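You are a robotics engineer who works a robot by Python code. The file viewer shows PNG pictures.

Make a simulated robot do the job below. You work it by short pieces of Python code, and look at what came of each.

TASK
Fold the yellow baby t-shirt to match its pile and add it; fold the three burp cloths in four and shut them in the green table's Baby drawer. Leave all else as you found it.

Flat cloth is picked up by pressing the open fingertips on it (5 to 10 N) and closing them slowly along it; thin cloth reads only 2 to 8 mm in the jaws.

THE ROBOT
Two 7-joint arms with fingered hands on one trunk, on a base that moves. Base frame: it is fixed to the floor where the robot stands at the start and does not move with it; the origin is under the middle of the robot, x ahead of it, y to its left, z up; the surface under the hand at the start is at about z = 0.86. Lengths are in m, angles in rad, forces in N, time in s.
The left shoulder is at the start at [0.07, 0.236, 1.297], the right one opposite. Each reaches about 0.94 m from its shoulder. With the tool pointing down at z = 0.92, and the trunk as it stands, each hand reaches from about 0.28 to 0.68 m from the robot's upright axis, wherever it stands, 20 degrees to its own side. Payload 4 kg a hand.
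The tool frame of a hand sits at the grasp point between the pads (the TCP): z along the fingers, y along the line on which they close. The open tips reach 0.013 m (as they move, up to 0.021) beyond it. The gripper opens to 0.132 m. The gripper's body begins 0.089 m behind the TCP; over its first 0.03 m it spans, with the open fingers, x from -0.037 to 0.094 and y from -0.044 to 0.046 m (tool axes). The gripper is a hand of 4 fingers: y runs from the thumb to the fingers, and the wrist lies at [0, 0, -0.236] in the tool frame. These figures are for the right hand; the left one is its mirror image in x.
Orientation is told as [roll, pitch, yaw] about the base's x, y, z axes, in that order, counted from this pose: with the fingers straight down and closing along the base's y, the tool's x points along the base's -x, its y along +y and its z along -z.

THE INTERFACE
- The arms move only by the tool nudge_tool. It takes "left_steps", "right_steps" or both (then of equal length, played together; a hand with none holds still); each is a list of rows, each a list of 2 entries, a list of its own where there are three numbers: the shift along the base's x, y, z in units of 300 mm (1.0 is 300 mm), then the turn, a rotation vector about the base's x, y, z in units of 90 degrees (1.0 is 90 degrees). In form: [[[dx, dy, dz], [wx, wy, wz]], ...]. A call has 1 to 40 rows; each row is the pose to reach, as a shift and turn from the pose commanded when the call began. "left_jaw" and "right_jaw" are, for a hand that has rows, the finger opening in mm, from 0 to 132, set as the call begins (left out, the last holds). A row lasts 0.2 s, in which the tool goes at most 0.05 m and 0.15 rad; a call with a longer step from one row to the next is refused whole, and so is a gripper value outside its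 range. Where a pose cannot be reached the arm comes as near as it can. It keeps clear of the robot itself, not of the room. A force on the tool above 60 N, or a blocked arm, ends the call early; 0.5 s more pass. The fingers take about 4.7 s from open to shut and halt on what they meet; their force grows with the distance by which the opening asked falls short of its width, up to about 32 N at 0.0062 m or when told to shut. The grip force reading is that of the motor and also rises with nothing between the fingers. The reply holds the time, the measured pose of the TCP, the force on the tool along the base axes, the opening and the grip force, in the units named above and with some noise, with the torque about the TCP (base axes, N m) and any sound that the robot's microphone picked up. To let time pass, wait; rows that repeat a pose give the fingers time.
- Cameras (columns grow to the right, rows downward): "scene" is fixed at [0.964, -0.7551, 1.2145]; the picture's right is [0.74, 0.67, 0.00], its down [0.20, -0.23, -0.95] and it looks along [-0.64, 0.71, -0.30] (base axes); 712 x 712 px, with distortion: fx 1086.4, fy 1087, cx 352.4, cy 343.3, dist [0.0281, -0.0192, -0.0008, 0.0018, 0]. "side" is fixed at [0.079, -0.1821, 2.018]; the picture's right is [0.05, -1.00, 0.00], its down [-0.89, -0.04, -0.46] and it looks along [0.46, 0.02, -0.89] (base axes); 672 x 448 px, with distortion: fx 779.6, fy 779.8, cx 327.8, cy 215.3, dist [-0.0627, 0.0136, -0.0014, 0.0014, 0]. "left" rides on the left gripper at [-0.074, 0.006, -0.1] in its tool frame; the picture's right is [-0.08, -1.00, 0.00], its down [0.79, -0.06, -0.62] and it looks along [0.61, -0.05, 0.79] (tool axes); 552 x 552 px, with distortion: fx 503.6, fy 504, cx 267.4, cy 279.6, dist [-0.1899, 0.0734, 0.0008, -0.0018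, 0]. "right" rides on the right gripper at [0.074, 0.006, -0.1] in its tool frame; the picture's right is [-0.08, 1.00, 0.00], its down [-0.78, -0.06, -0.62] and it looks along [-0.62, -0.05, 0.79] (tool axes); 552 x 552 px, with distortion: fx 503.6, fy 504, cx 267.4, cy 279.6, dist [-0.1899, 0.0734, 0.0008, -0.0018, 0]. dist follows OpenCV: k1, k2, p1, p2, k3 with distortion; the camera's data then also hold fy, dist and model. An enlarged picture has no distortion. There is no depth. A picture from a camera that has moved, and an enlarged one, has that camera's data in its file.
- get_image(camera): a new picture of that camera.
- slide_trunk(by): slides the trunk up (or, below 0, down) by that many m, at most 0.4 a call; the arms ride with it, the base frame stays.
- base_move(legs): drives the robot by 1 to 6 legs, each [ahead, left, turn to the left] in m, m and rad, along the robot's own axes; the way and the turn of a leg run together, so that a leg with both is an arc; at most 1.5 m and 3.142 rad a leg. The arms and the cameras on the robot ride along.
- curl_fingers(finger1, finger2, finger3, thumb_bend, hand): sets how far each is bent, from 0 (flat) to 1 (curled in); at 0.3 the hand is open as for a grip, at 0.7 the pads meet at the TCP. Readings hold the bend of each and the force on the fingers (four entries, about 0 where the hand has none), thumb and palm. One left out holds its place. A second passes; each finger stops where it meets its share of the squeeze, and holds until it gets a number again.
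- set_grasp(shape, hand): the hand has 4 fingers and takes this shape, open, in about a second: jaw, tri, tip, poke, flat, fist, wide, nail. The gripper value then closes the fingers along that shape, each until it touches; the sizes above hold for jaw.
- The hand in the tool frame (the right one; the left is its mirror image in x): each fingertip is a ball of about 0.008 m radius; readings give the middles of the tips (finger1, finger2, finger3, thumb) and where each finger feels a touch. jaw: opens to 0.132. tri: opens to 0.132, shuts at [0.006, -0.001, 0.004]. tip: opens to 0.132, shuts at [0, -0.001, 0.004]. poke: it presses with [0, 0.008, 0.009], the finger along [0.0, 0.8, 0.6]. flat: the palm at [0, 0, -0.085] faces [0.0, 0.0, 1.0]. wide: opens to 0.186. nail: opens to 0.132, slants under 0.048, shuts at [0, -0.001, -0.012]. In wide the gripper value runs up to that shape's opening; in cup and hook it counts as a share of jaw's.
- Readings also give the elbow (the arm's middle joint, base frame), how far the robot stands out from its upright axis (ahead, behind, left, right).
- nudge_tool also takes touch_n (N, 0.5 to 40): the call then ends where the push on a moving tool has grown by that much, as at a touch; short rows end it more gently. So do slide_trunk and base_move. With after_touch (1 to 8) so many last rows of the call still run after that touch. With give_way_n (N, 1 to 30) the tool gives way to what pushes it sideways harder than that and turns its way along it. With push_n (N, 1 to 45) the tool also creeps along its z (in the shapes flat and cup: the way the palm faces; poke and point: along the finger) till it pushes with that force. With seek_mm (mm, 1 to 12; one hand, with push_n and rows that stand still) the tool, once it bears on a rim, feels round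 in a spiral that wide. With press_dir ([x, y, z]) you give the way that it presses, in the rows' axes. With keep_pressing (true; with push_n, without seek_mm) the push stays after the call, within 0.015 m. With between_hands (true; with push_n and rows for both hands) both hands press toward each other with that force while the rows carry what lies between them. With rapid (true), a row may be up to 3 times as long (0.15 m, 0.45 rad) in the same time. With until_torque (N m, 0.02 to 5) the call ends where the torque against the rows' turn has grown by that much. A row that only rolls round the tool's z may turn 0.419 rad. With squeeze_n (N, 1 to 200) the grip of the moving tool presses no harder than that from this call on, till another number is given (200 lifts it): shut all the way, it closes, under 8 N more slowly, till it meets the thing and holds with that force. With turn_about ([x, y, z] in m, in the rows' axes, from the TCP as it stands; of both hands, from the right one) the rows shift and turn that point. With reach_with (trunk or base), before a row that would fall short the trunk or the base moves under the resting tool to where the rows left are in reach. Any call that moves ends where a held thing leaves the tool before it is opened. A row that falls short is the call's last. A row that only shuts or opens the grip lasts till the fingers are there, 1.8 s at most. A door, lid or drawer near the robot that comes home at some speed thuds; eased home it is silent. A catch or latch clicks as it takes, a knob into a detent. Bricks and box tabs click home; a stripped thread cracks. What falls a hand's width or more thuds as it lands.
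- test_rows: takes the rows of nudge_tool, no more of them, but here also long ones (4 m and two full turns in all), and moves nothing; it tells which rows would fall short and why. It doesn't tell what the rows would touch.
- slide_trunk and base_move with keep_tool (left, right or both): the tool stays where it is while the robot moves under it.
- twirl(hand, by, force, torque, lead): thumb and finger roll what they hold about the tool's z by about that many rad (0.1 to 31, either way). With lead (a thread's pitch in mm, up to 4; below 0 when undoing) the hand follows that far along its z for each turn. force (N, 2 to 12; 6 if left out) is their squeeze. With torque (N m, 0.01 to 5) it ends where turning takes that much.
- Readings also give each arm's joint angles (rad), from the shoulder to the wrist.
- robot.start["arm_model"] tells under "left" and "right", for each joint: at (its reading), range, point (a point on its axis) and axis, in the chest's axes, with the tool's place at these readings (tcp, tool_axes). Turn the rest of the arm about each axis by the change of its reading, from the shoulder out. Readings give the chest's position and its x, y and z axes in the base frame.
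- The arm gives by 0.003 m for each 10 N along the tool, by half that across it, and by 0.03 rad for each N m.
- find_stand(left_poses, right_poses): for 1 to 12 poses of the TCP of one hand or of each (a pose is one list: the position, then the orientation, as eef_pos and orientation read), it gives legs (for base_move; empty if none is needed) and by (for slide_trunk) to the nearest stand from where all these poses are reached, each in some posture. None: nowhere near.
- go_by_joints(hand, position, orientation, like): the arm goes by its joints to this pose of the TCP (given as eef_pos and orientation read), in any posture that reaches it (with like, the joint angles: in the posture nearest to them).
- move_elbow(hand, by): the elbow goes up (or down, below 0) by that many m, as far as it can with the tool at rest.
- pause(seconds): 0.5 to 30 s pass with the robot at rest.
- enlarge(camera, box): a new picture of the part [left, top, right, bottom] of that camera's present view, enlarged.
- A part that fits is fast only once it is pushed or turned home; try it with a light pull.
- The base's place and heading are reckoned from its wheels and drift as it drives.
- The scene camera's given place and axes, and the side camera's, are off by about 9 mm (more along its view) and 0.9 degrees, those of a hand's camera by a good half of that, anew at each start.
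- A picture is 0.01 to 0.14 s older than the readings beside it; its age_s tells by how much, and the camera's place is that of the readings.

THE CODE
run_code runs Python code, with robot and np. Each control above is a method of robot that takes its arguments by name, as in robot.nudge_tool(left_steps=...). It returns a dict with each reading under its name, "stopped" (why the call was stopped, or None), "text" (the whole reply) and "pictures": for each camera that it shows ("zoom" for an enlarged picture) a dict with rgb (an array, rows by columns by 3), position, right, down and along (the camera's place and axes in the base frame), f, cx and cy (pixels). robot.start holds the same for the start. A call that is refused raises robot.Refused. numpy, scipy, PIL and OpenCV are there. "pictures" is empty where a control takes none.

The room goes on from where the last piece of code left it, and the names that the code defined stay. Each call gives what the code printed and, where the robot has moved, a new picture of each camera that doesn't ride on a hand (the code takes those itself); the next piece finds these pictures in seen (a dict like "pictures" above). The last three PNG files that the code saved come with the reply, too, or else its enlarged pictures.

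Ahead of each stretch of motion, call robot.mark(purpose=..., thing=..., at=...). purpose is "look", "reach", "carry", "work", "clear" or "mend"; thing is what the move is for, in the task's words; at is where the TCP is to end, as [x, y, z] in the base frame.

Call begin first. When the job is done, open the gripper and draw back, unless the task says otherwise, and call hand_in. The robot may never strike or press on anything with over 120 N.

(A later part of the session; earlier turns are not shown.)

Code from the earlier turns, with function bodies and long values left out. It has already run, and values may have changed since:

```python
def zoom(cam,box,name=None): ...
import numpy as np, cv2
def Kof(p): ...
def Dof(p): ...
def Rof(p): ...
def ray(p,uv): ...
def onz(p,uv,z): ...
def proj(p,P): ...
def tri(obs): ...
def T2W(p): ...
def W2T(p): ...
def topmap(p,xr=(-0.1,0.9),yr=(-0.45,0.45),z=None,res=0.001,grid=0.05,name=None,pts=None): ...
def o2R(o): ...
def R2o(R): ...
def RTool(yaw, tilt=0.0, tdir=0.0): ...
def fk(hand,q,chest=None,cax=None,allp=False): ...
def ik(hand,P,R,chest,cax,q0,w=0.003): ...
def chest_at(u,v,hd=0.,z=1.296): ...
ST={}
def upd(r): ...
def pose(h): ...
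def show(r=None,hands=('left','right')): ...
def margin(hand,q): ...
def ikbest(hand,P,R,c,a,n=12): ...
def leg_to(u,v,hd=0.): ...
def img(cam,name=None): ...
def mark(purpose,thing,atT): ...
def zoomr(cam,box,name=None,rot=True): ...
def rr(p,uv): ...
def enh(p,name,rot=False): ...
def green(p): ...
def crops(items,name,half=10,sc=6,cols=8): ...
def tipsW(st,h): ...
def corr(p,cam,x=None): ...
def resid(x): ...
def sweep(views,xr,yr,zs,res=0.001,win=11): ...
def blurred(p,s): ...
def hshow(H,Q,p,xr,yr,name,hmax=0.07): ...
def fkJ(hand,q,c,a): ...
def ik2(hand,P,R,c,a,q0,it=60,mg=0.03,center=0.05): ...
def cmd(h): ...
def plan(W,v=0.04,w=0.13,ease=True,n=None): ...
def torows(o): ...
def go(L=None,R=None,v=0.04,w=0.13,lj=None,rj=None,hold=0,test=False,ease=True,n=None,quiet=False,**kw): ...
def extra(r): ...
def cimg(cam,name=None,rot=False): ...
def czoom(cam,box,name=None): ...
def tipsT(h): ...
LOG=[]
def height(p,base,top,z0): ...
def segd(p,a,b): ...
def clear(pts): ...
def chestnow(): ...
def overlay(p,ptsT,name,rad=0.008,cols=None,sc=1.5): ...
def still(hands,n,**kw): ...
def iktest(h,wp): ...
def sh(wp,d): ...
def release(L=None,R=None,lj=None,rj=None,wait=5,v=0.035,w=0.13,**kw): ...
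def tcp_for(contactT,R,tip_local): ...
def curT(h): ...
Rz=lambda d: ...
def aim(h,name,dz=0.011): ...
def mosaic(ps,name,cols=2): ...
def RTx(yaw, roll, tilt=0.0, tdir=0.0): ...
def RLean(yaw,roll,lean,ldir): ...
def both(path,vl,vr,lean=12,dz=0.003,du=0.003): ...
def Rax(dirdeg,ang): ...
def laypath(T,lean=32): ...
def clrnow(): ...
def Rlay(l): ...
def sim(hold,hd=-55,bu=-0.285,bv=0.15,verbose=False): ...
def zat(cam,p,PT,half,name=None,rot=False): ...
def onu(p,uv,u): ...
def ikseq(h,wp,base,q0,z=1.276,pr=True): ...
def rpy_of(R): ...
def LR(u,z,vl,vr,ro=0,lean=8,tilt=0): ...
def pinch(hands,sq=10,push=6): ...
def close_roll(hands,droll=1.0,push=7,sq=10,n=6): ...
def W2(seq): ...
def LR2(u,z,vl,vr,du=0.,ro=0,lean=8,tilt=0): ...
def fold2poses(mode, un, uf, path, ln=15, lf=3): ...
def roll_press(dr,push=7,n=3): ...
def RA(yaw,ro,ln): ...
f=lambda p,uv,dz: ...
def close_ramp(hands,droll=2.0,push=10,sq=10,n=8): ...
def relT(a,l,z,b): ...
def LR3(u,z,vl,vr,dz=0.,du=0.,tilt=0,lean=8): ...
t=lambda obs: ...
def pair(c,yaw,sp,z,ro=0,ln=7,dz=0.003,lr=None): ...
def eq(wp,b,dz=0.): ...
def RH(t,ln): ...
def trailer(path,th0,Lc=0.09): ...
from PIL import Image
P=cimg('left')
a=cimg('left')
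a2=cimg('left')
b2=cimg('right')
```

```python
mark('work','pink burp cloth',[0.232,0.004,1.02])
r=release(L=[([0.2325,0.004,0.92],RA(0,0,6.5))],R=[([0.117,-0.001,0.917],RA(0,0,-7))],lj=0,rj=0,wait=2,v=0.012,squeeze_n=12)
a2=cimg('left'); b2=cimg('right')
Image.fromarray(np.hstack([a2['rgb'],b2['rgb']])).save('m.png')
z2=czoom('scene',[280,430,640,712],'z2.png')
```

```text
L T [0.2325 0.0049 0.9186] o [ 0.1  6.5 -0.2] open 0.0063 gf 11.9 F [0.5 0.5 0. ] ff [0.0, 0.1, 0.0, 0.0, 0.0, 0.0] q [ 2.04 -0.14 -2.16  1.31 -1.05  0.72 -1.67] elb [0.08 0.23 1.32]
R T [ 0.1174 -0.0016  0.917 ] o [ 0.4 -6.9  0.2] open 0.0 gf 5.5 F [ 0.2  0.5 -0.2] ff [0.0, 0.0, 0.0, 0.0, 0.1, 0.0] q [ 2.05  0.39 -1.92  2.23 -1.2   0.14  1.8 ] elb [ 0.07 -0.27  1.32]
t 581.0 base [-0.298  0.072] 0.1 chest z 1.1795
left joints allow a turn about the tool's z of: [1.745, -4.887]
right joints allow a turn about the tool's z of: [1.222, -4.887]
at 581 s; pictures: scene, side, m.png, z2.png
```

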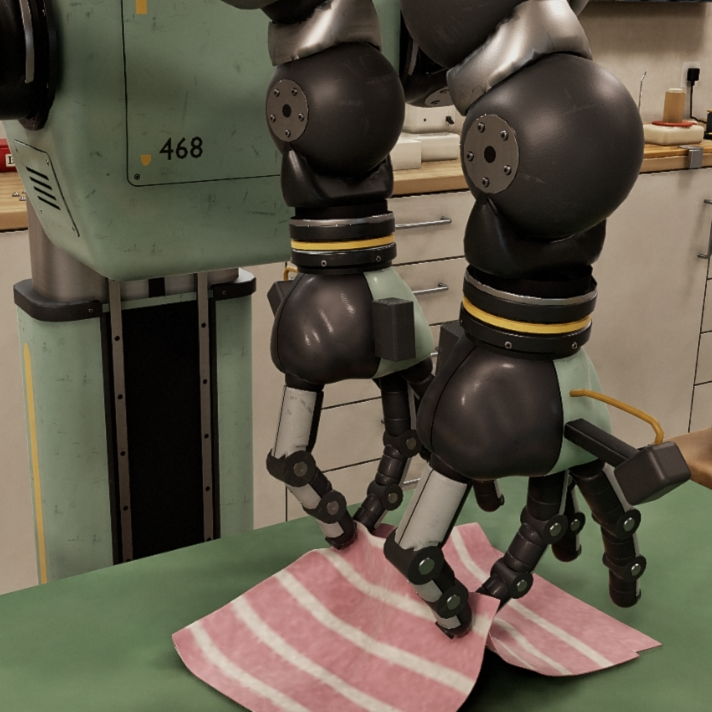

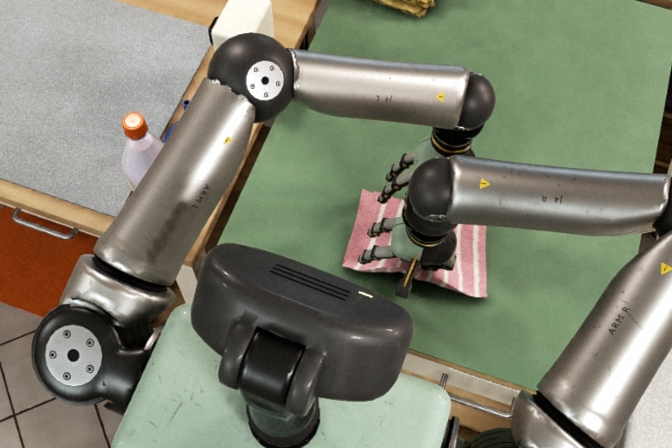

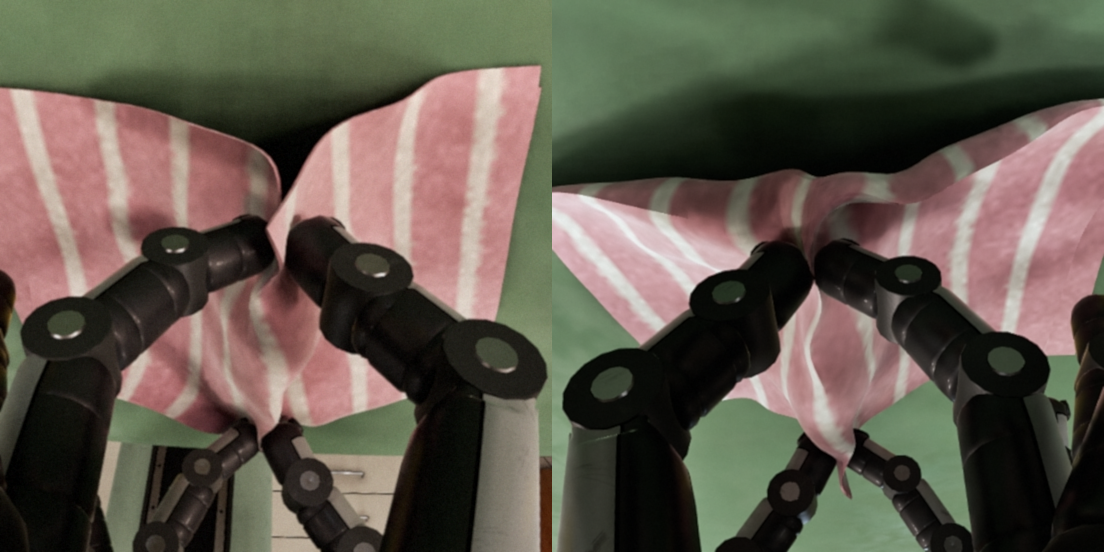

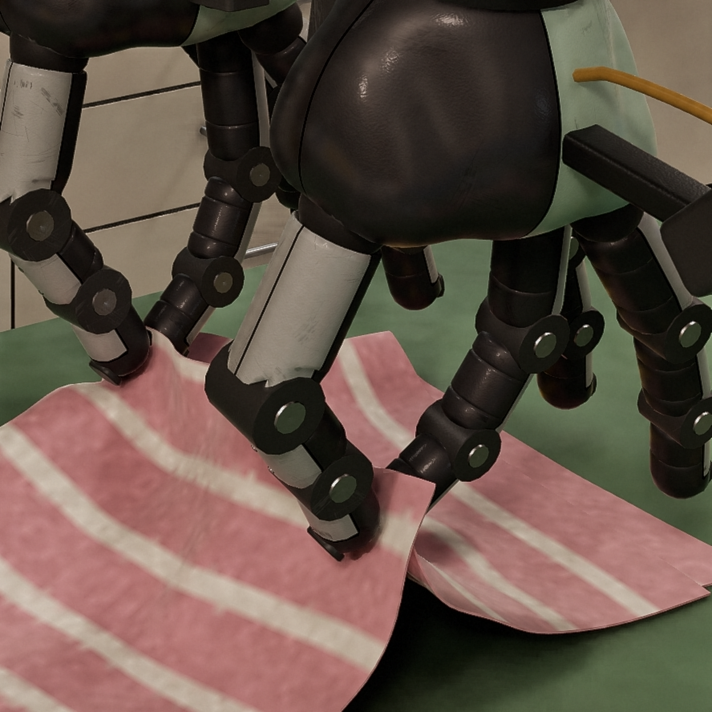

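```python
SP2=0.116
seq=[pair((0.175,0.002),0,SP2,0.98,0,7,0.003),pair((0.18,0.008),4,SP2,1.02,0,7,0.003),pair((0.215,0.05),35,SP2,1.03,0,7,0.003),pair((0.265,0.10),70,SP2,1.03,0,7,0.003),pair((0.30,0.135),90,SP2,1.03,0,7,0.003)]
Lw,Rw=W2(seq)
r=go(L=Lw,R=Rw,test=True); print(r['text'][:300].split('\n')[0])
prof=[(0.29,1.008),(0.26,0.994),(0.21,0.977),(0.16,0.95),(0.11,0.915),(0.075,0.893),(0.06,0.887)]
seq2=[pair((u_,0.135),90,SP2,z_,0,7,0.003) for u_,z_ in prof]
L2,R2=W2(seq+seq2)
r2=go(L=L2,R=R2,test=True); print(r2['text'][:300].split('\n')[0])
```

```text
16 rows: every row is in reach
left fingertips at the last pose, as now bent (base frame): [[0.734, -0.128, 1.025], [0.803, -0.172, 1.028], [0.722, -0.172, 1.03], [0.821, -0.177, 1.029]]
right fingertips at the last pose, as now bent (base frame): [[0.686, -0.281, 1.023], [0.767, -0.281, 1.022], [0.7, -0.237, 1.028], [0.783, -0.286, 1.023]]
every row is in reach
23 rows: every row is in reach
left fingertips at the last pose, as now bent (base frame): [[0.504, -0.059, 0.882], [0.573, -0.103, 0.885], [0.492, -0.103, 0.887], [0.591, -0.108, 0.886]]
right fingertips at the last pose, as now bent (base frame): [[0.457, -0.212, 0.88], [0.537, -0.212, 0.879], [0.47, -0.168, 0.885], [0.553, -0.217, 0.88]]
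every row is in reach
at 581 s; pictures: scene, side
```

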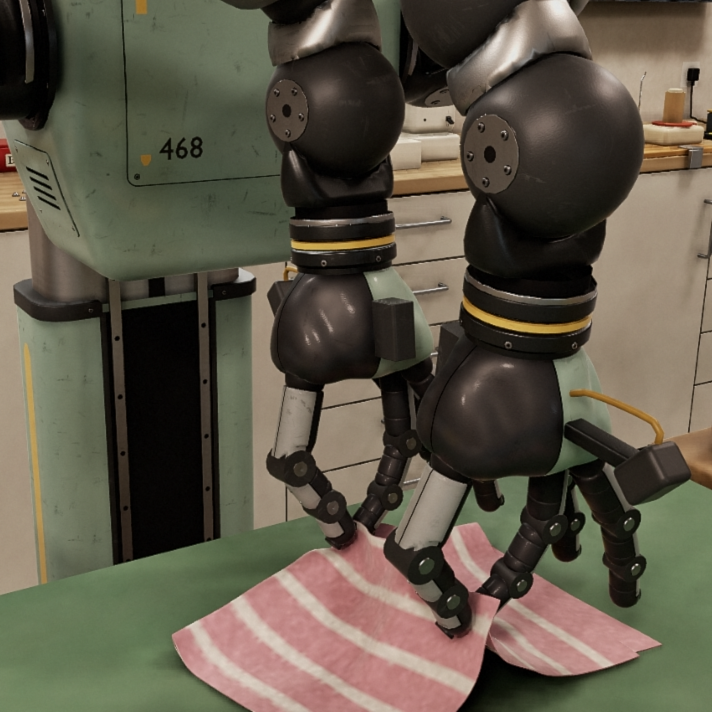

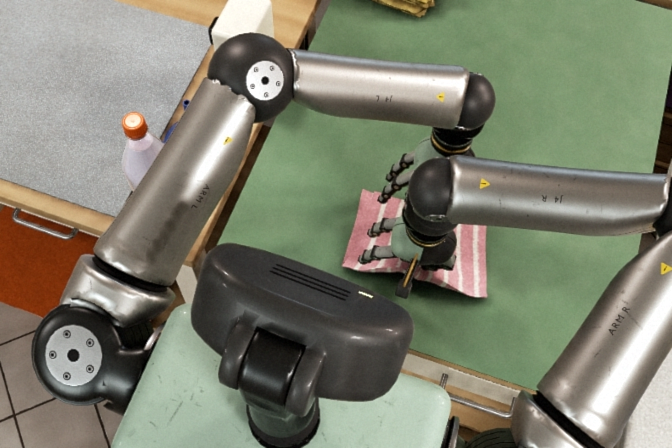

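```python
Lw,Rw=W2([pair((0.175,0.002),0,SP2,0.98,0,7,0.003),pair((0.182,0.01),6,SP2,1.025,0,7,0.003)])
r=go(L=Lw,R=Rw,v=0.02); print(r['stopped'])
a2=cimg('left'); b2=cimg('right')
Image.fromarray(np.hstack([a2['rgb'],b2['rgb']])).save('m.png')
z2=czoom('scene',[260,320,640,700],'z2.png')
```

```text
L T [0.2399 0.0158 1.0268] o [0.1 7.2 6.1] open 0.0063 gf 11.7 F [ 0.   0.6 -0.3] ff [0.1, 0.0, 0.0, 0.0, 0.0, 0.0] q [ 2.22 -0.14 -2.15  1.24 -1.17  0.94 -1.7 ] elb [0.05 0.23 1.37]
R T [0.1244 0.0046 1.0238] o [-0.4 -7.2  5.6] open 0.0 gf 5.7 F [ 0.1  0.6 -0.2] ff [0.1, 0.0, 0.1, 0.0, 0.0, 0.1] q [ 2.3   0.41 -1.84  2.17 -1.23  0.44  1.67] elb [ 0.03 -0.27  1.39]
t 583.0 base [-0.298  0.072] 0.1 chest z 1.1805
None
at 584 s; pictures: scene, side, m.png, z2.png
```

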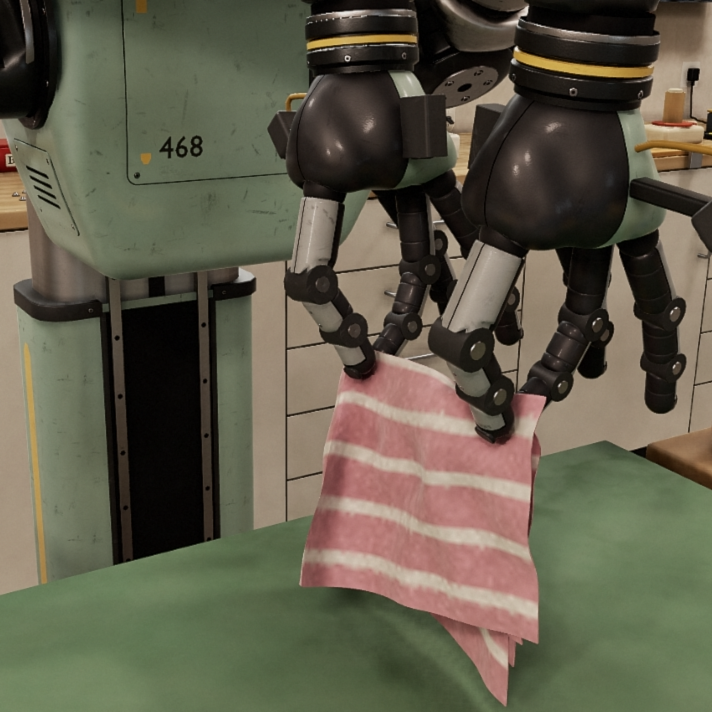

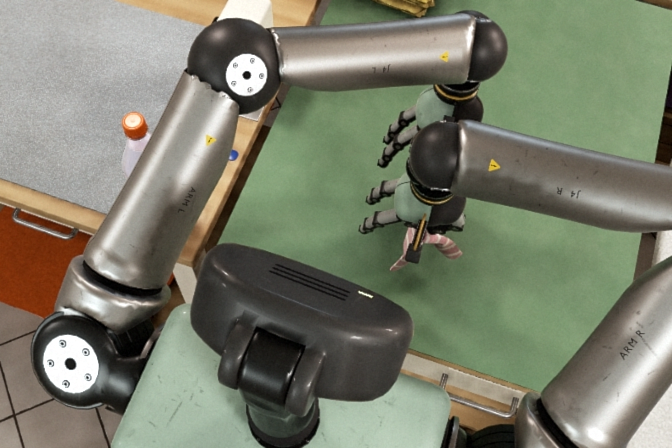

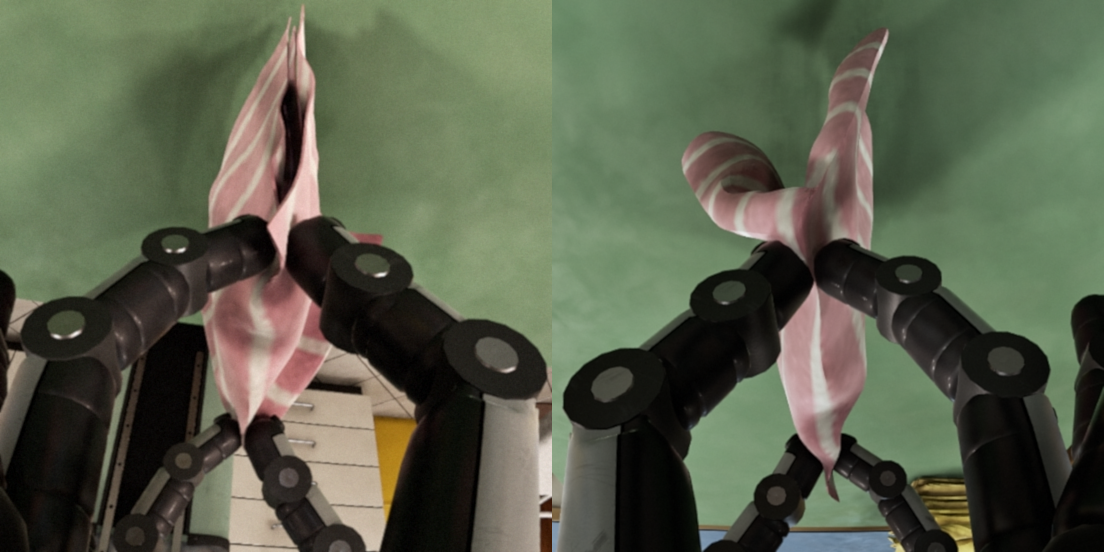

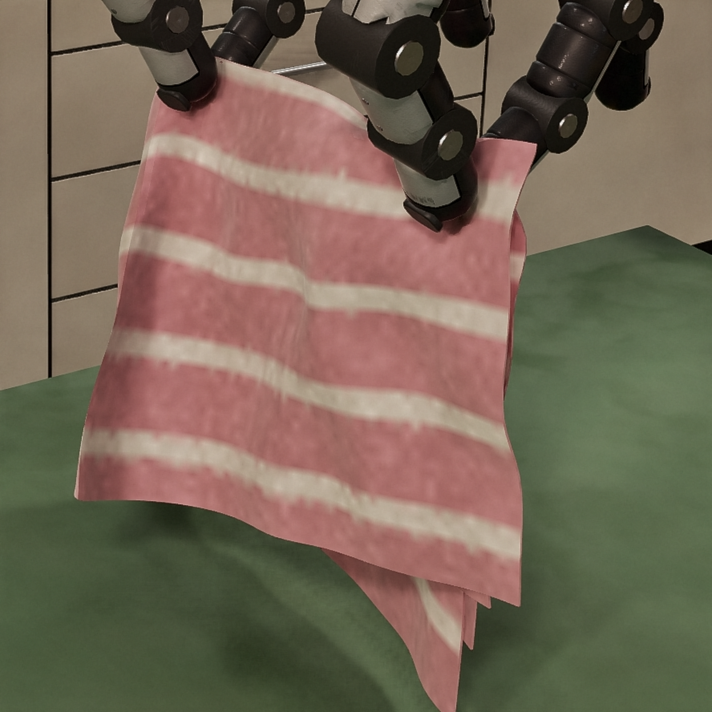

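```python
z2=czoom('scene',[400,530,582,712],'z2.png')
zl=czoom('left',[200,0,380,180],'zl.png')
S=seen['scene']
for su in [(538,642),(505,705),(514,667),(522,644)]:
    for lu in [(303,7),(290,18),(295,25),(291,30)]:
        print(su,lu,t([(S,su),(a2,lu)]))
print('near corners',t([(S,(300,585)),(b2,(888-552,30))]),t([(S,(300,585)),(b2,(700-552,135))]),t([(S,(300,585)),(seen['side'],(461,258))]),t([(seen['side'],(391,270)),(b2,(888-552,30))]))
```

```text
(538, 642) (303, 7) (array([0.268, 0.007, 0.906]), np.float64(0.0015))
(538, 642) (290, 18) (array([0.262, 0.011, 0.902]), np.float64(0.0006))
(538, 642) (295, 25) (array([0.261, 0.009, 0.903]), np.float64(0.0011))
(538, 642) (291, 30) (array([0.259, 0.011, 0.902]), np.float64(0.0017))
(505, 705) (303, 7) (array([0.255, 0.001, 0.863]), np.float64(0.0034))
(505, 705) (290, 18) (array([0.248, 0.006, 0.857]), np.float64(0.0024))
(505, 705) (295, 25) (array([0.247, 0.004, 0.858]), np.float64(0.0004))
(505, 705) (291, 30) (array([0.244, 0.006, 0.856]), np.float64(0.0003))
(514, 667) (303, 7) (array([0.26 , 0.003, 0.887]), np.float64(0.0047))
(514, 667) (290, 18) (array([0.254, 0.007, 0.882]), np.float64(0.0038))
(514, 667) (295, 25) (array([0.253, 0.006, 0.883]), np.float64(0.002))
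(514, 667) (291, 30) (array([0.25 , 0.007, 0.882]), np.float64(0.0014))
(522, 644) (303, 7) (array([0.264, 0.004, 0.902]), np.float64(0.0049))
(522, 644) (290, 18) (array([0.258, 0.008, 0.898]), np.float64(0.0041))
(522, 644) (295, 25) (array([0.257, 0.007, 0.899]), np.float64(0.0023))
(522, 644) (291, 30) (array([0.255, 0.008, 0.897]), np.float64(0.0018))
near corners (array([0.098, 0.002, 0.868]), np.float64(0.0365)) (array([ 0.15 , -0.058,  0.901]), np.float64(0.0065)) (array([ 0.15 , -0.059,  0.902]), np.float64(0.0055)) (array([0.128, 0.046, 0.825]), np.float64(0.0027))
at 585 s; pictures: z2.png, zl.png
```

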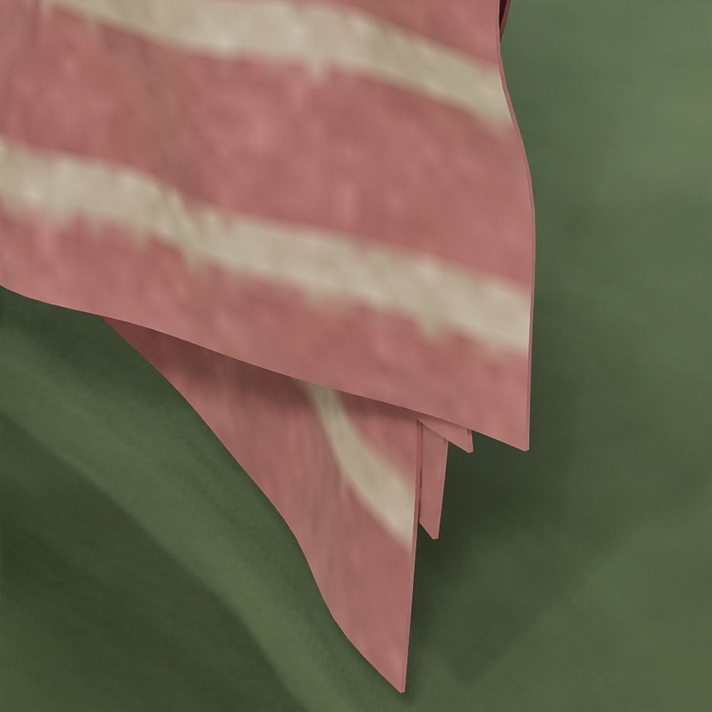

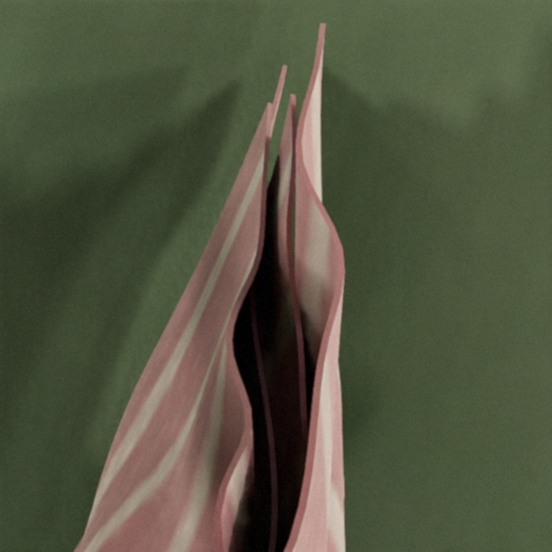

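```python
seq=[pair((0.195,0.025),16,SP2,1.043,0,7,0.003),pair((0.23,0.06),42,SP2,1.046,0,7,0.003),pair((0.28,0.105),72,SP2,1.046,0,7,0.003),pair((0.33,0.135),90,SP2,1.042,0,7,0.003)]
Lw,Rw=W2(seq)
r=go(L=Lw,R=Rw,test=True); print(r['text'][:300].split('\n')[0])
if 'every row' in r['text'][:60]:
    r=go(L=Lw,R=Rw,v=0.022,w=0.12); print(r['stopped'])
    a2=cimg('left'); b2=cimg('right')
    Image.fromarray(np.hstack([a2['rgb'],b2['rgb']])).save('m.png')
    zp=czoom('side',[300,30,480,170],'zp.png')
```

```text
13 rows: every row is in reach
left fingertips at the last pose, as now bent (base frame): [[0.763, -0.136, 1.036], [0.832, -0.18, 1.039], [0.751, -0.18, 1.042], [0.849, -0.185, 1.041]]
right fingertips at the last pose, as now bent (base frame): [[0.715, -0.291, 1.035], [0.795, -0.29, 1.034], [0.728, -0.247, 1.04], [0.811, -0.295, 1.035]]
every row is in reach
L T [0.3304 0.1941 1.043 ] o [ 0.2  6.8 90.3] open 0.0063 gf 11.5 F [-0.2  0.3 -0.3] ff [0.1, 0.0, 0.1, 0.0, 0.1, 0.0] q [ 2.16  0.27 -2.13  1.23 -1.3   0.73 -0.64] elb [0.06 0.37 1.36]
R T [0.3304 0.0763 1.0397] o [-0.2 -7.  90.1] open 0.0 gf 5.3 F [-0.   0.5 -0.2] ff [0.0, 0.0, 0.1, 0.0, 0.0, 0.0] q [ 2.22 -0.03 -2.29  1.16 -0.98  0.92 -0.29] elb [ 0.06 -0.13  1.37]
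t 588.8 base [-0.298  0.072] 0.1 chest z 1.1791
None
at 589 s; pictures: scene, side, m.png, zp.png
```

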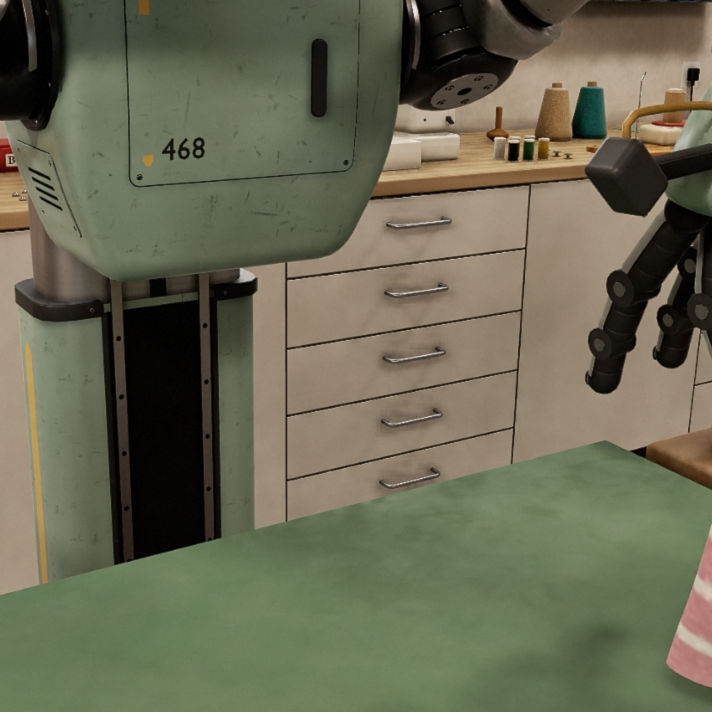

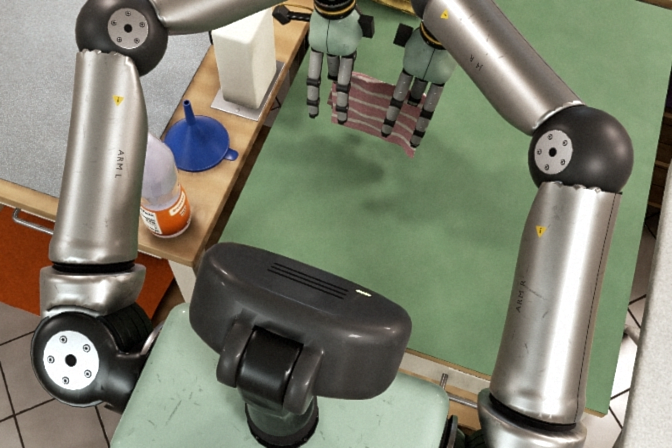

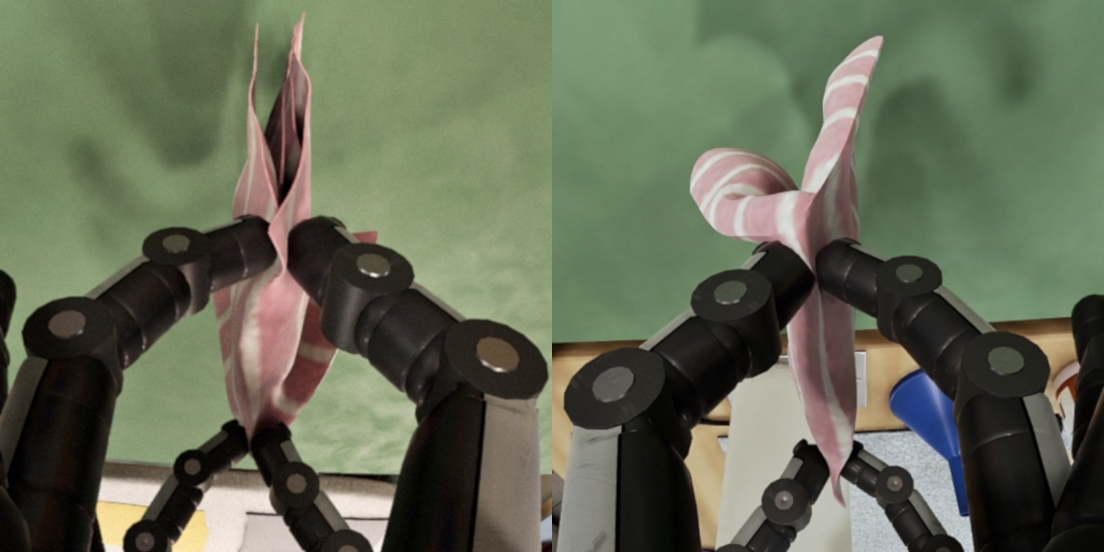

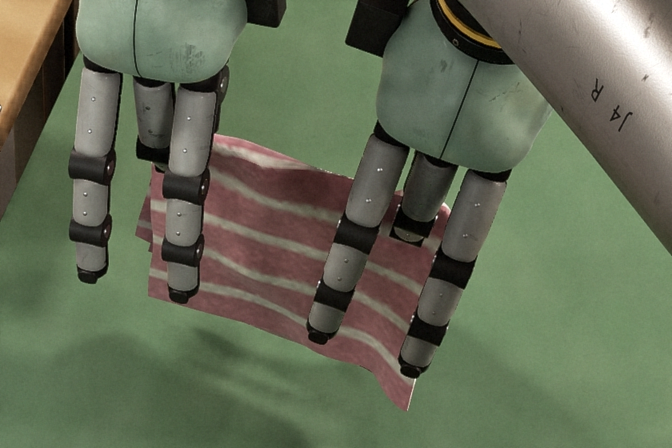

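```python
prof=[(0.315,1.024),(0.27,1.004),(0.22,0.986),(0.17,0.962),(0.115,0.922),(0.075,0.895),(0.06,0.888)]
Lw,Rw=W2([pair((u_,0.135),90,SP2,z_,0,7,0.003) for u_,z_ in prof])
r=go(L=Lw,R=Rw,test=True); print(r['text'][:300].split('\n')[0])
if 'every row' in r['text'][:60]:
    r=go(L=Lw,R=Rw,v=0.02); print(r['stopped'])
    a2=cimg('left'); b2=cimg('right')
    Image.fromarray(np.hstack([a2['rgb'],b2['rgb']])).save('m.png')
    z2=czoom('scene',[370,360,712,700],'z2.png')
```

```text
10 rows: every row is in reach
left fingertips at the last pose, as now bent (base frame): [[0.504, -0.059, 0.883], [0.573, -0.104, 0.886], [0.491, -0.103, 0.888], [0.59, -0.109, 0.888]]
right fingertips at the last pose, as now bent (base frame): [[0.456, -0.212, 0.882], [0.536, -0.212, 0.881], [0.469, -0.168, 0.887], [0.553, -0.217, 0.882]]
every row is in reach
L T [0.0592 0.1922 0.8903] o [-0.2  6.9 89.7] open 0.0063 gf 12.2 F [0.4 0.5 0.2] ff [0.0, 0.0, 0.1, 0.0, 0.1, 0.0] q [ 2.    0.67 -1.97  2.42 -1.12  0.1   0.14] elb [0.04 0.5  1.29]
R T [0.0593 0.0766 0.8867] o [ 0.4 -7.2 90. ] open 0.0 gf 5.2 F [0.3 0.6 0.2] ff [0.0, 0.0, 0.1, 0.0, 0.0, 0.0] q [ 2.1   0.21 -2.04  2.23 -0.87  0.17  0.41] elb [ 0.08 -0.21  1.34]
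t 594.3 base [-0.298  0.072] 0.1 chest z 1.1797
None
at 594 s; pictures: scene, side, m.png, z2.png
```

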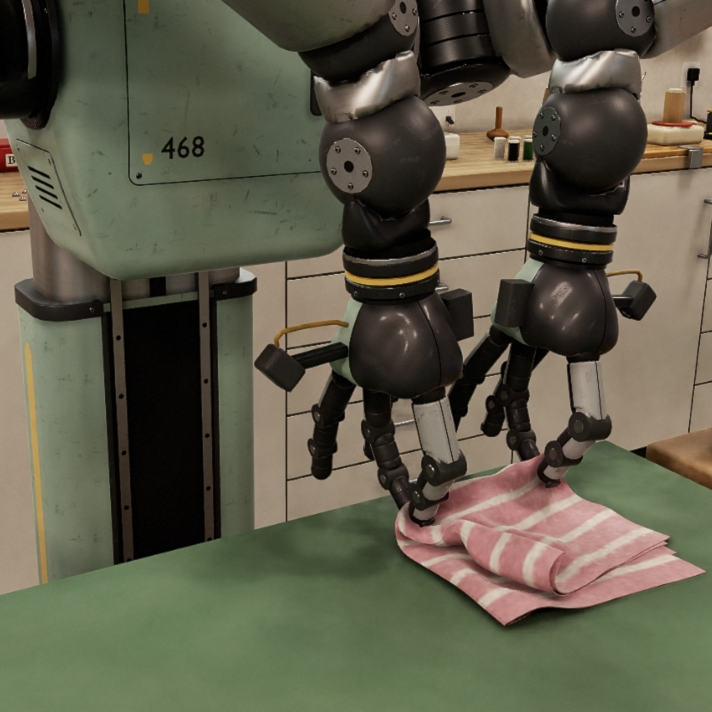

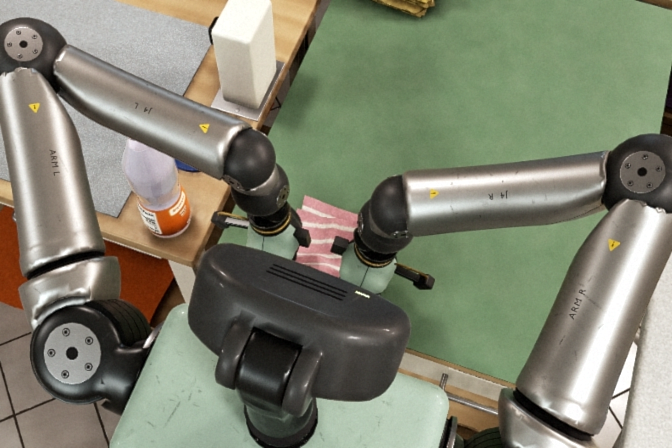

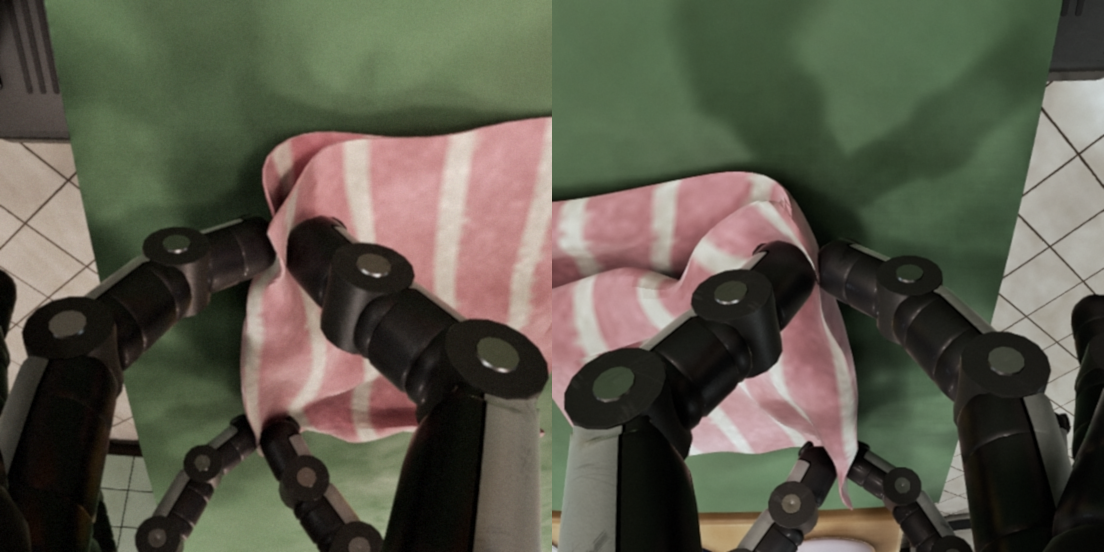

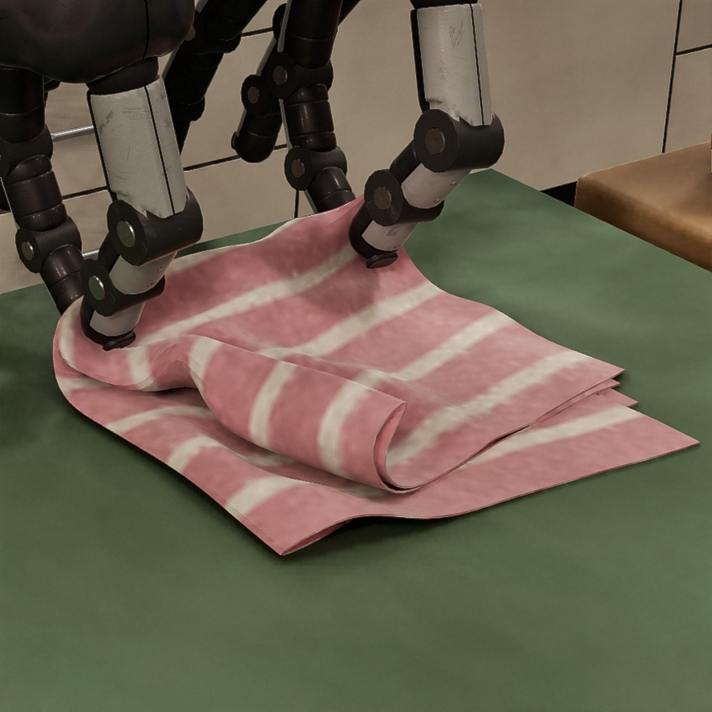

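```python
mark('clear','pink burp cloth',[0.05,0.03,0.95])
Lw=[([0.05,0.193,0.903],RA(90,0,7)),([0.07,0.215,0.955],RA(90,0,10))]
Rw=[([0.05,0.076,0.90],RA(90,0,-7)),([0.06,0.03,0.95],RA(90,0,-8))]
r=go(L=Lw,R=Rw,test=True); print(r['text'][:300].split('\n')[0])
if 'every row' in r['text'][:60]:
    r=release(L=Lw,R=Rw,lj=28,rj=28,wait=4,v=0.025); print(r['stopped'])
    a2=cimg('left'); b2=cimg('right')
    Image.fromarray(np.hstack([a2['rgb'],b2['rgb']])).save('m.png')
    z2=czoom('scene',[370,360,712,700],'z2.png')
    zp=czoom('side',[250,170,430,300],'zp.png')
```

```text
4 rows: every row is in reach
left fingertips at the last pose, as now bent (base frame): [[0.52, -0.041, 0.946], [0.589, -0.085, 0.95], [0.508, -0.085, 0.954], [0.607, -0.09, 0.952]]
right fingertips at the last pose, as now bent (base frame): [[0.443, -0.257, 0.945], [0.524, -0.256, 0.944], [0.456, -0.213, 0.95], [0.54, -0.261, 0.945]]
every row is in reach
L T [0.0702 0.2147 0.9551] o [-0.1 10.5 90.1] open 0.0287 gf 0.1 F [-0.3  0.6  0. ] ff [0.1, 0.1, 0.1, 0.0, 0.1, 0.1] q [ 2.15  0.84 -1.92  2.43 -1.16  0.31  0.05] elb [-0.01  0.54  1.31]
R T [0.0596 0.0305 0.95  ] o [ 0.  -7.8 90.1] open 0.0294 gf 0.1 F [ 0.1  0.6 -0.1] ff [0.0, 0.0, 0.0, 0.0, 0.0, 0.0] q [ 2.24  0.41 -1.98  2.34 -0.92  0.31  0.37] elb [ 0.04 -0.28  1.38]
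t 597.1 base [-0.298  0.072] 0.1 chest z 1.1802
left joints allow a turn about the tool's z of: [2.967, -2.967]
right joints allow a turn about the tool's z of: [2.618, -3.316]
None
at 597 s; pictures: scene, side, m.png, z2.png, zp.png
```

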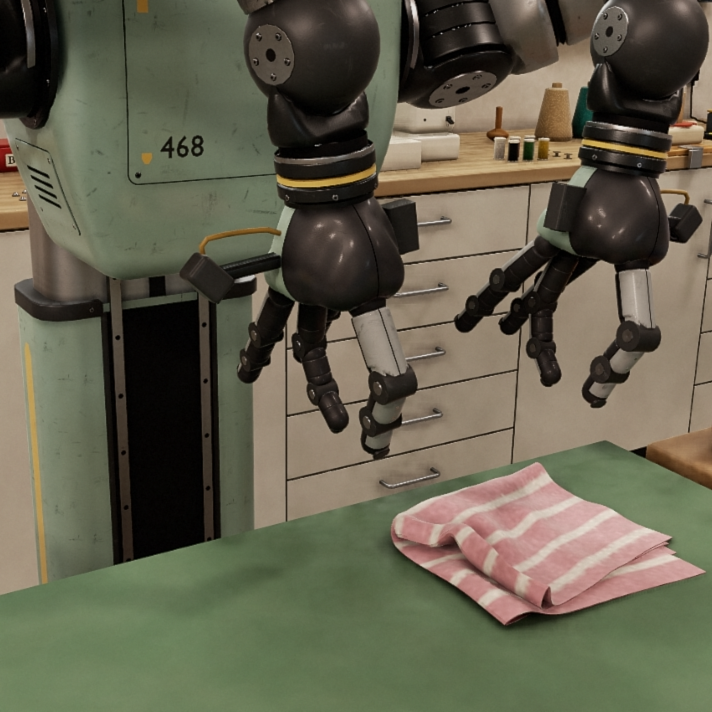

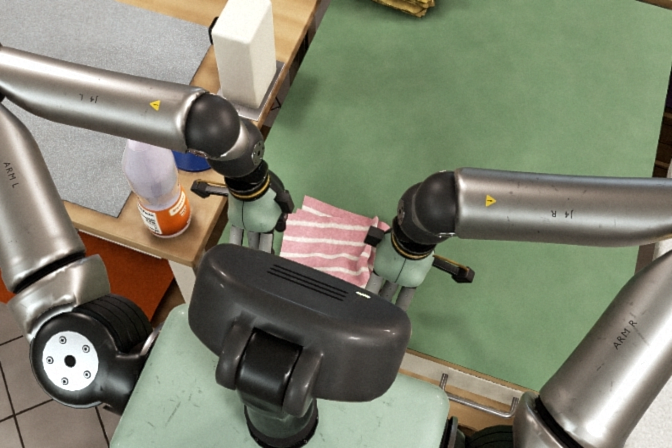

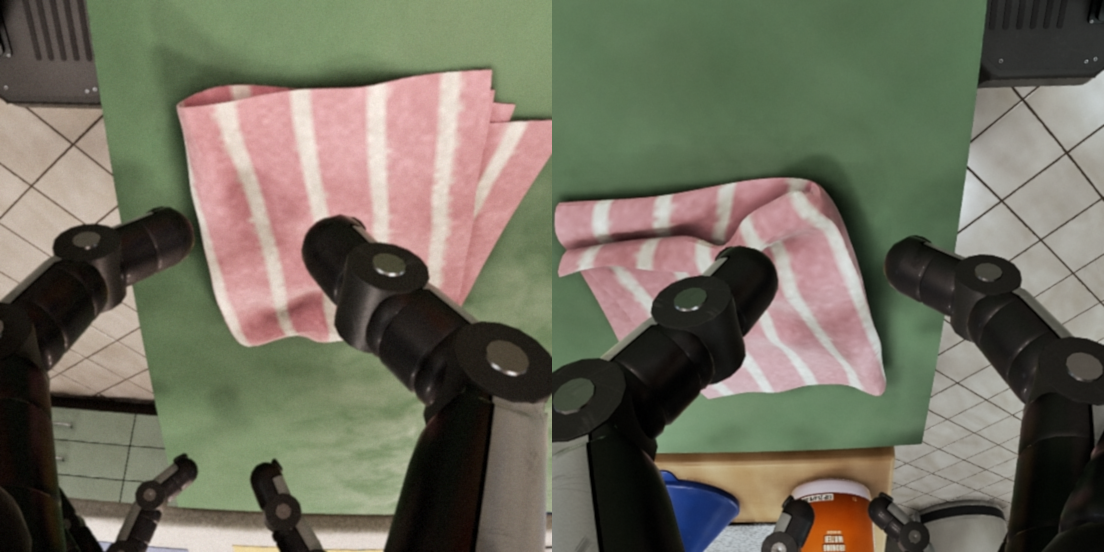

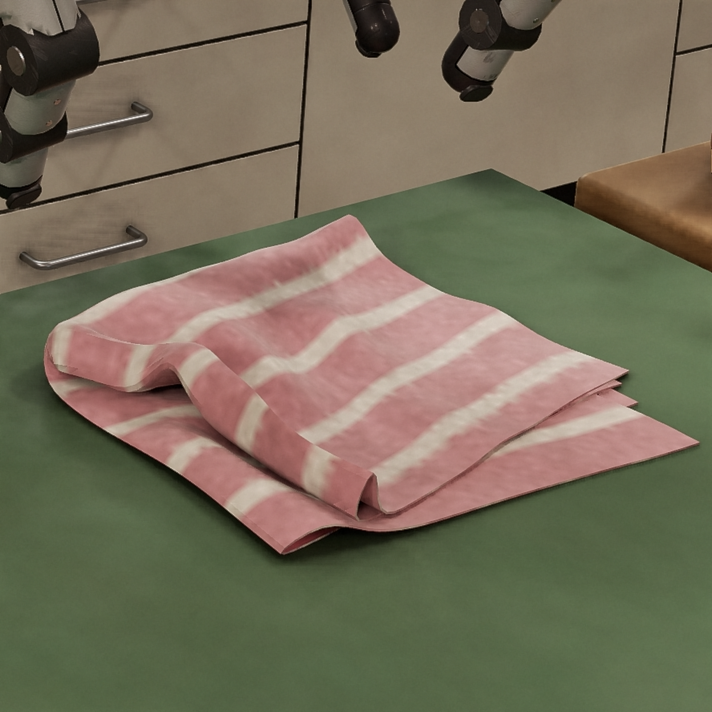

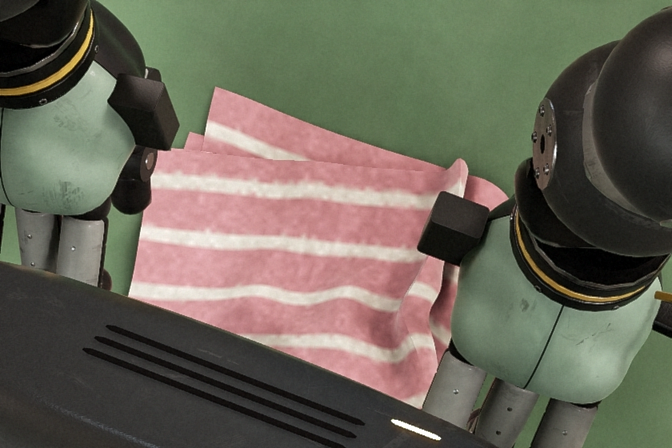

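```python
for nm,uv,dz in [('1',(628,372),0.008),('2',(620,383),0.006),('4',(638,402),0.001),('3',(699,442),0.002),('botR',(281,555),0.002),('loopbase',(357,517),0.006),('loopin',(388,513),0.008)]:
    print(nm,f(z2,uv,dz))
print('peak',t([(z2,(372,473)),(zp,(459,158))]),t([(z2,(372,473)),(b2,(8,274))]))
print('3',t([(z2,(699,442)),(zp,(216,87))]),'4',t([(z2,(638,402)),(zp,(190,132))]),'1',t([(z2,(628,372)),(a2,(490,70))]))
print('fold left',t([(z2,(349,215)),(a2,(178,104))]),'fold right',f(b2,(262,181),0.015),f(a2,(247,345),0.015))
```

```text
1 [0.17  0.225]
2 [0.171 0.22 ]
4 [0.177 0.222]
3 [0.206 0.218]
botR [0.191 0.062]
loopbase [0.191 0.09 ]
loopin [0.197 0.097]
peak (array([0.195, 0.091, 0.879]), np.float64(0.0002)) (array([0.191, 0.094, 0.876]), np.float64(0.0007))
3 (array([0.204, 0.22 , 0.858]), np.float64(0.0004)) 4 (array([0.176, 0.223, 0.858]), np.float64(0.0003)) 1 (array([0.158, 0.232, 0.858]), np.float64(0.0043))
fold left (array([0.039, 0.214, 0.875]), np.float64(0.0026)) fold right [0.064 0.055] [0.07  0.057]
at 597 s; pictures: none, as the robot has not moved
```

```python
import re,json
for tx in LOG:
    m=re.search(r'time_s: ([\d.]+)',tx)
    if m and 440<float(m.group(1))<459:
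        p=json.loads(re.search(r'left_eef_pos: (\[.*?\])',tx).group(1)); o=json.loads(re.search(r'left_orientation: (\[.*?\])',tx).group(1))
        print(m.group(1),np.round(W2T(np.array(p)),4),np.round(np.degrees(o),1),re.search(r'left_opening: (.*)',tx).group(1),re.search(r'left_finger_force: (.*)',tx).group(1),re.search(r'left_wrist_force: (.*)',tx).group(1),re.search(r'left_joint angles: (.*)',tx).group(1))
```

```text
440.6 [0.175  0.015  0.8828] [ -0.3   5.8 163.4] 0.0304 0.0 [0.1, -0.1, 0.0] [1.883, 0.155, -1.96, 1.81, -1.18, 0.117, 1.632]
442.8 [0.2032 0.0162 0.8797] [  0.3   5.9 163. ] 0.0304 0.0 [0.1, 0.1, 0.0] [1.868, 0.154, -1.977, 1.716, -1.162, 0.134, 1.538]
444.5 [0.2183 0.0199 0.9004] [-1.000e-01  6.100e+00  1.634e+02] 0.0304 0.0 [0.5, 0.2, 0.0] [1.911, 0.15, -1.981, 1.677, -1.175, 0.188, 1.511]
448.0 [0.1712 0.1461 0.9446] [-27.8   3.8  71.3] 0.0281 0.1 [0.3, 0.2, -0.3] [2.204, 0.557, -2.189, 2.377, -1.009, -0.297, 0.108]
453.3 [-0.0422  0.1388  0.7818] [-50.2   6.5  65.7] 0.0281 0.1 [0.6, 0.0, -0.2] [1.51, 0.717, -2.515, 2.208, 0.428, -1.115, -1.314]
455.3 [-0.0178  0.1402  0.7596] [-50.5   6.6  65.7] 0.0281 0.1 [-0.1, 0.1, 0.2] [1.302, 0.806, -2.269, 2.1, 0.361, -1.03, -1.438]
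457.4 [-0.0166  0.1408  0.7575] [-50.4   6.4  65.7] 0.0046 24.9 [3.3, -1.9, -5.2] [1.3, 0.805, -2.269, 2.094, 0.36, -1.028, -1.436]
458.3 [-0.0246  0.1411  0.757 ] [-50.6   7.   64.9] 0.0 25.4 [2.5, -0.9, -0.7] [1.281, 0.82, -2.278, 2.108, 0.428, -1.009, -1.506]
at 597 s; pictures: none, as the robot has not moved
```

```python
mark('reach','Baby drawer',[-0.042,0.139,0.782])
lg=leg_to(-0.546,0.004,0.); print(lg)
r=upd(robot.base_move(legs=[[float(x) for x in lg]])); show(r); print(r['stopped'])
Lw=[([-0.11,0.145,0.92],RH(8,10)),([-0.075,0.14,0.86],RH(28,10)),([-0.045,0.139,0.784],RH(50,10))]
r=go(L=Lw,test=True); print(r['text'][:300].split('\n')[0])
```

```text
[-0.24758071270675164, -0.06778518455625898, -0.001469985083053016]
L T [-0.1852  0.1436  0.9555] o [-0.2 10.3 90.1] open 0.0287 gf 0.1 F [-0.3  0.   0.1] ff [0.1, 0.1, 0.0, 0.0, 0.0, 0.1] q [ 2.15  0.83 -1.92  2.42 -1.16  0.31  0.04] elb [-0.26  0.47  1.31]
R T [-0.1957 -0.0406  0.9501] o [-0.1 -7.7 90. ] open 0.0294 gf 0.1 F [-0.1  0.5  0. ] ff [0.0, 0.0, 0.0, 0.0, 0.0, 0.0] q [ 2.24  0.41 -1.99  2.33 -0.93  0.31  0.36] elb [-0.21 -0.35  1.38]
t 598.8 base [-0.553  0.002] 0.2 chest z 1.1803
None
10 rows: every row is in reach
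left fingertips at the last pose, as now bent (base frame): [[0.397, -0.079, 0.71], [0.448, -0.121, 0.763], [0.377, -0.12, 0.715], [0.476, -0.129, 0.799]]
every row is in reach
at 599 s; pictures: scene, side
```

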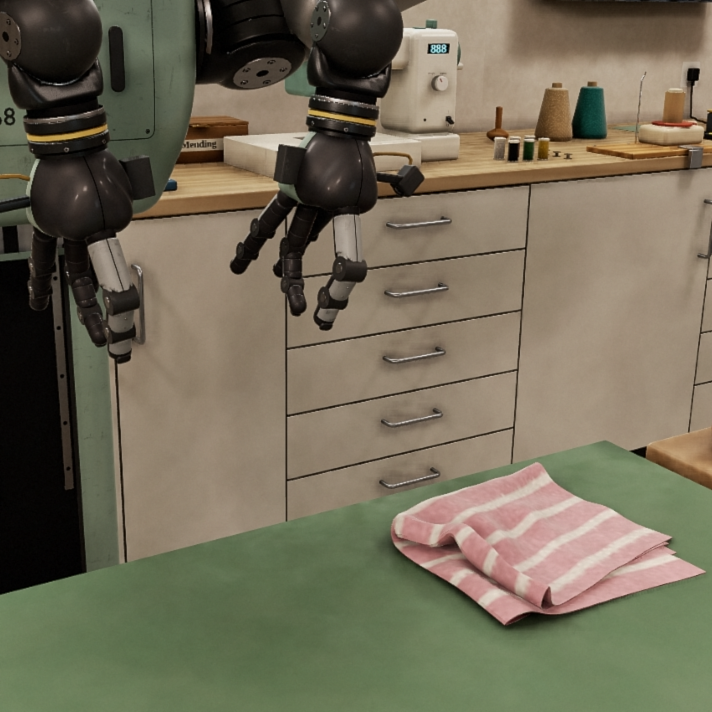

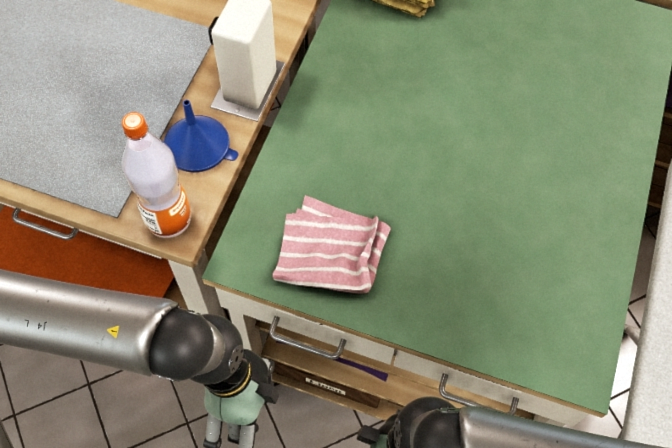

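```python
BNOW=(-0.553,0.002,0.2)
zp=czoom('side',[250,175,430,305],'zp.png')
r=go(L=Lw+[([-0.018,0.14,0.7596],RH(50,10)),([-0.07,0.14,0.758],RH(50,16)),([-0.19,0.14,0.758],RH(50,30)),([-0.28,0.14,0.758],RH(50,38))],test=True); print(r['text'][:300].split('\n')[0])
r=go(L=Lw); print(r['stopped'])
pl=cimg('left','l.png')
z=czoom('side',[200,280,380,400],'z.png')
```

```text
17 rows: every row is in reach
left fingertips at the last pose, as now bent (base frame): [[0.182, -0.012, 0.676], [0.222, -0.054, 0.738], [0.149, -0.04, 0.694], [0.25, -0.062, 0.773]]
every row is in reach
L T [-0.0429  0.1407  0.783 ] o [-50.3   6.3  82.4] open 0.029 gf 0.1 F [-0.1 -0.1 -0.1] ff [0.1, 0.0, 0.0, 0.0, 0.0, 0.1] q [ 1.46  0.83 -2.35  2.24  0.27 -1.1  -1.34] elb [-0.24  0.48  1.13]
t 601.5 base [-0.553  0.003] 0.2 chest z 1.1813
None
at 601 s; pictures: scene, side, zp.png, l.png, z.png
```

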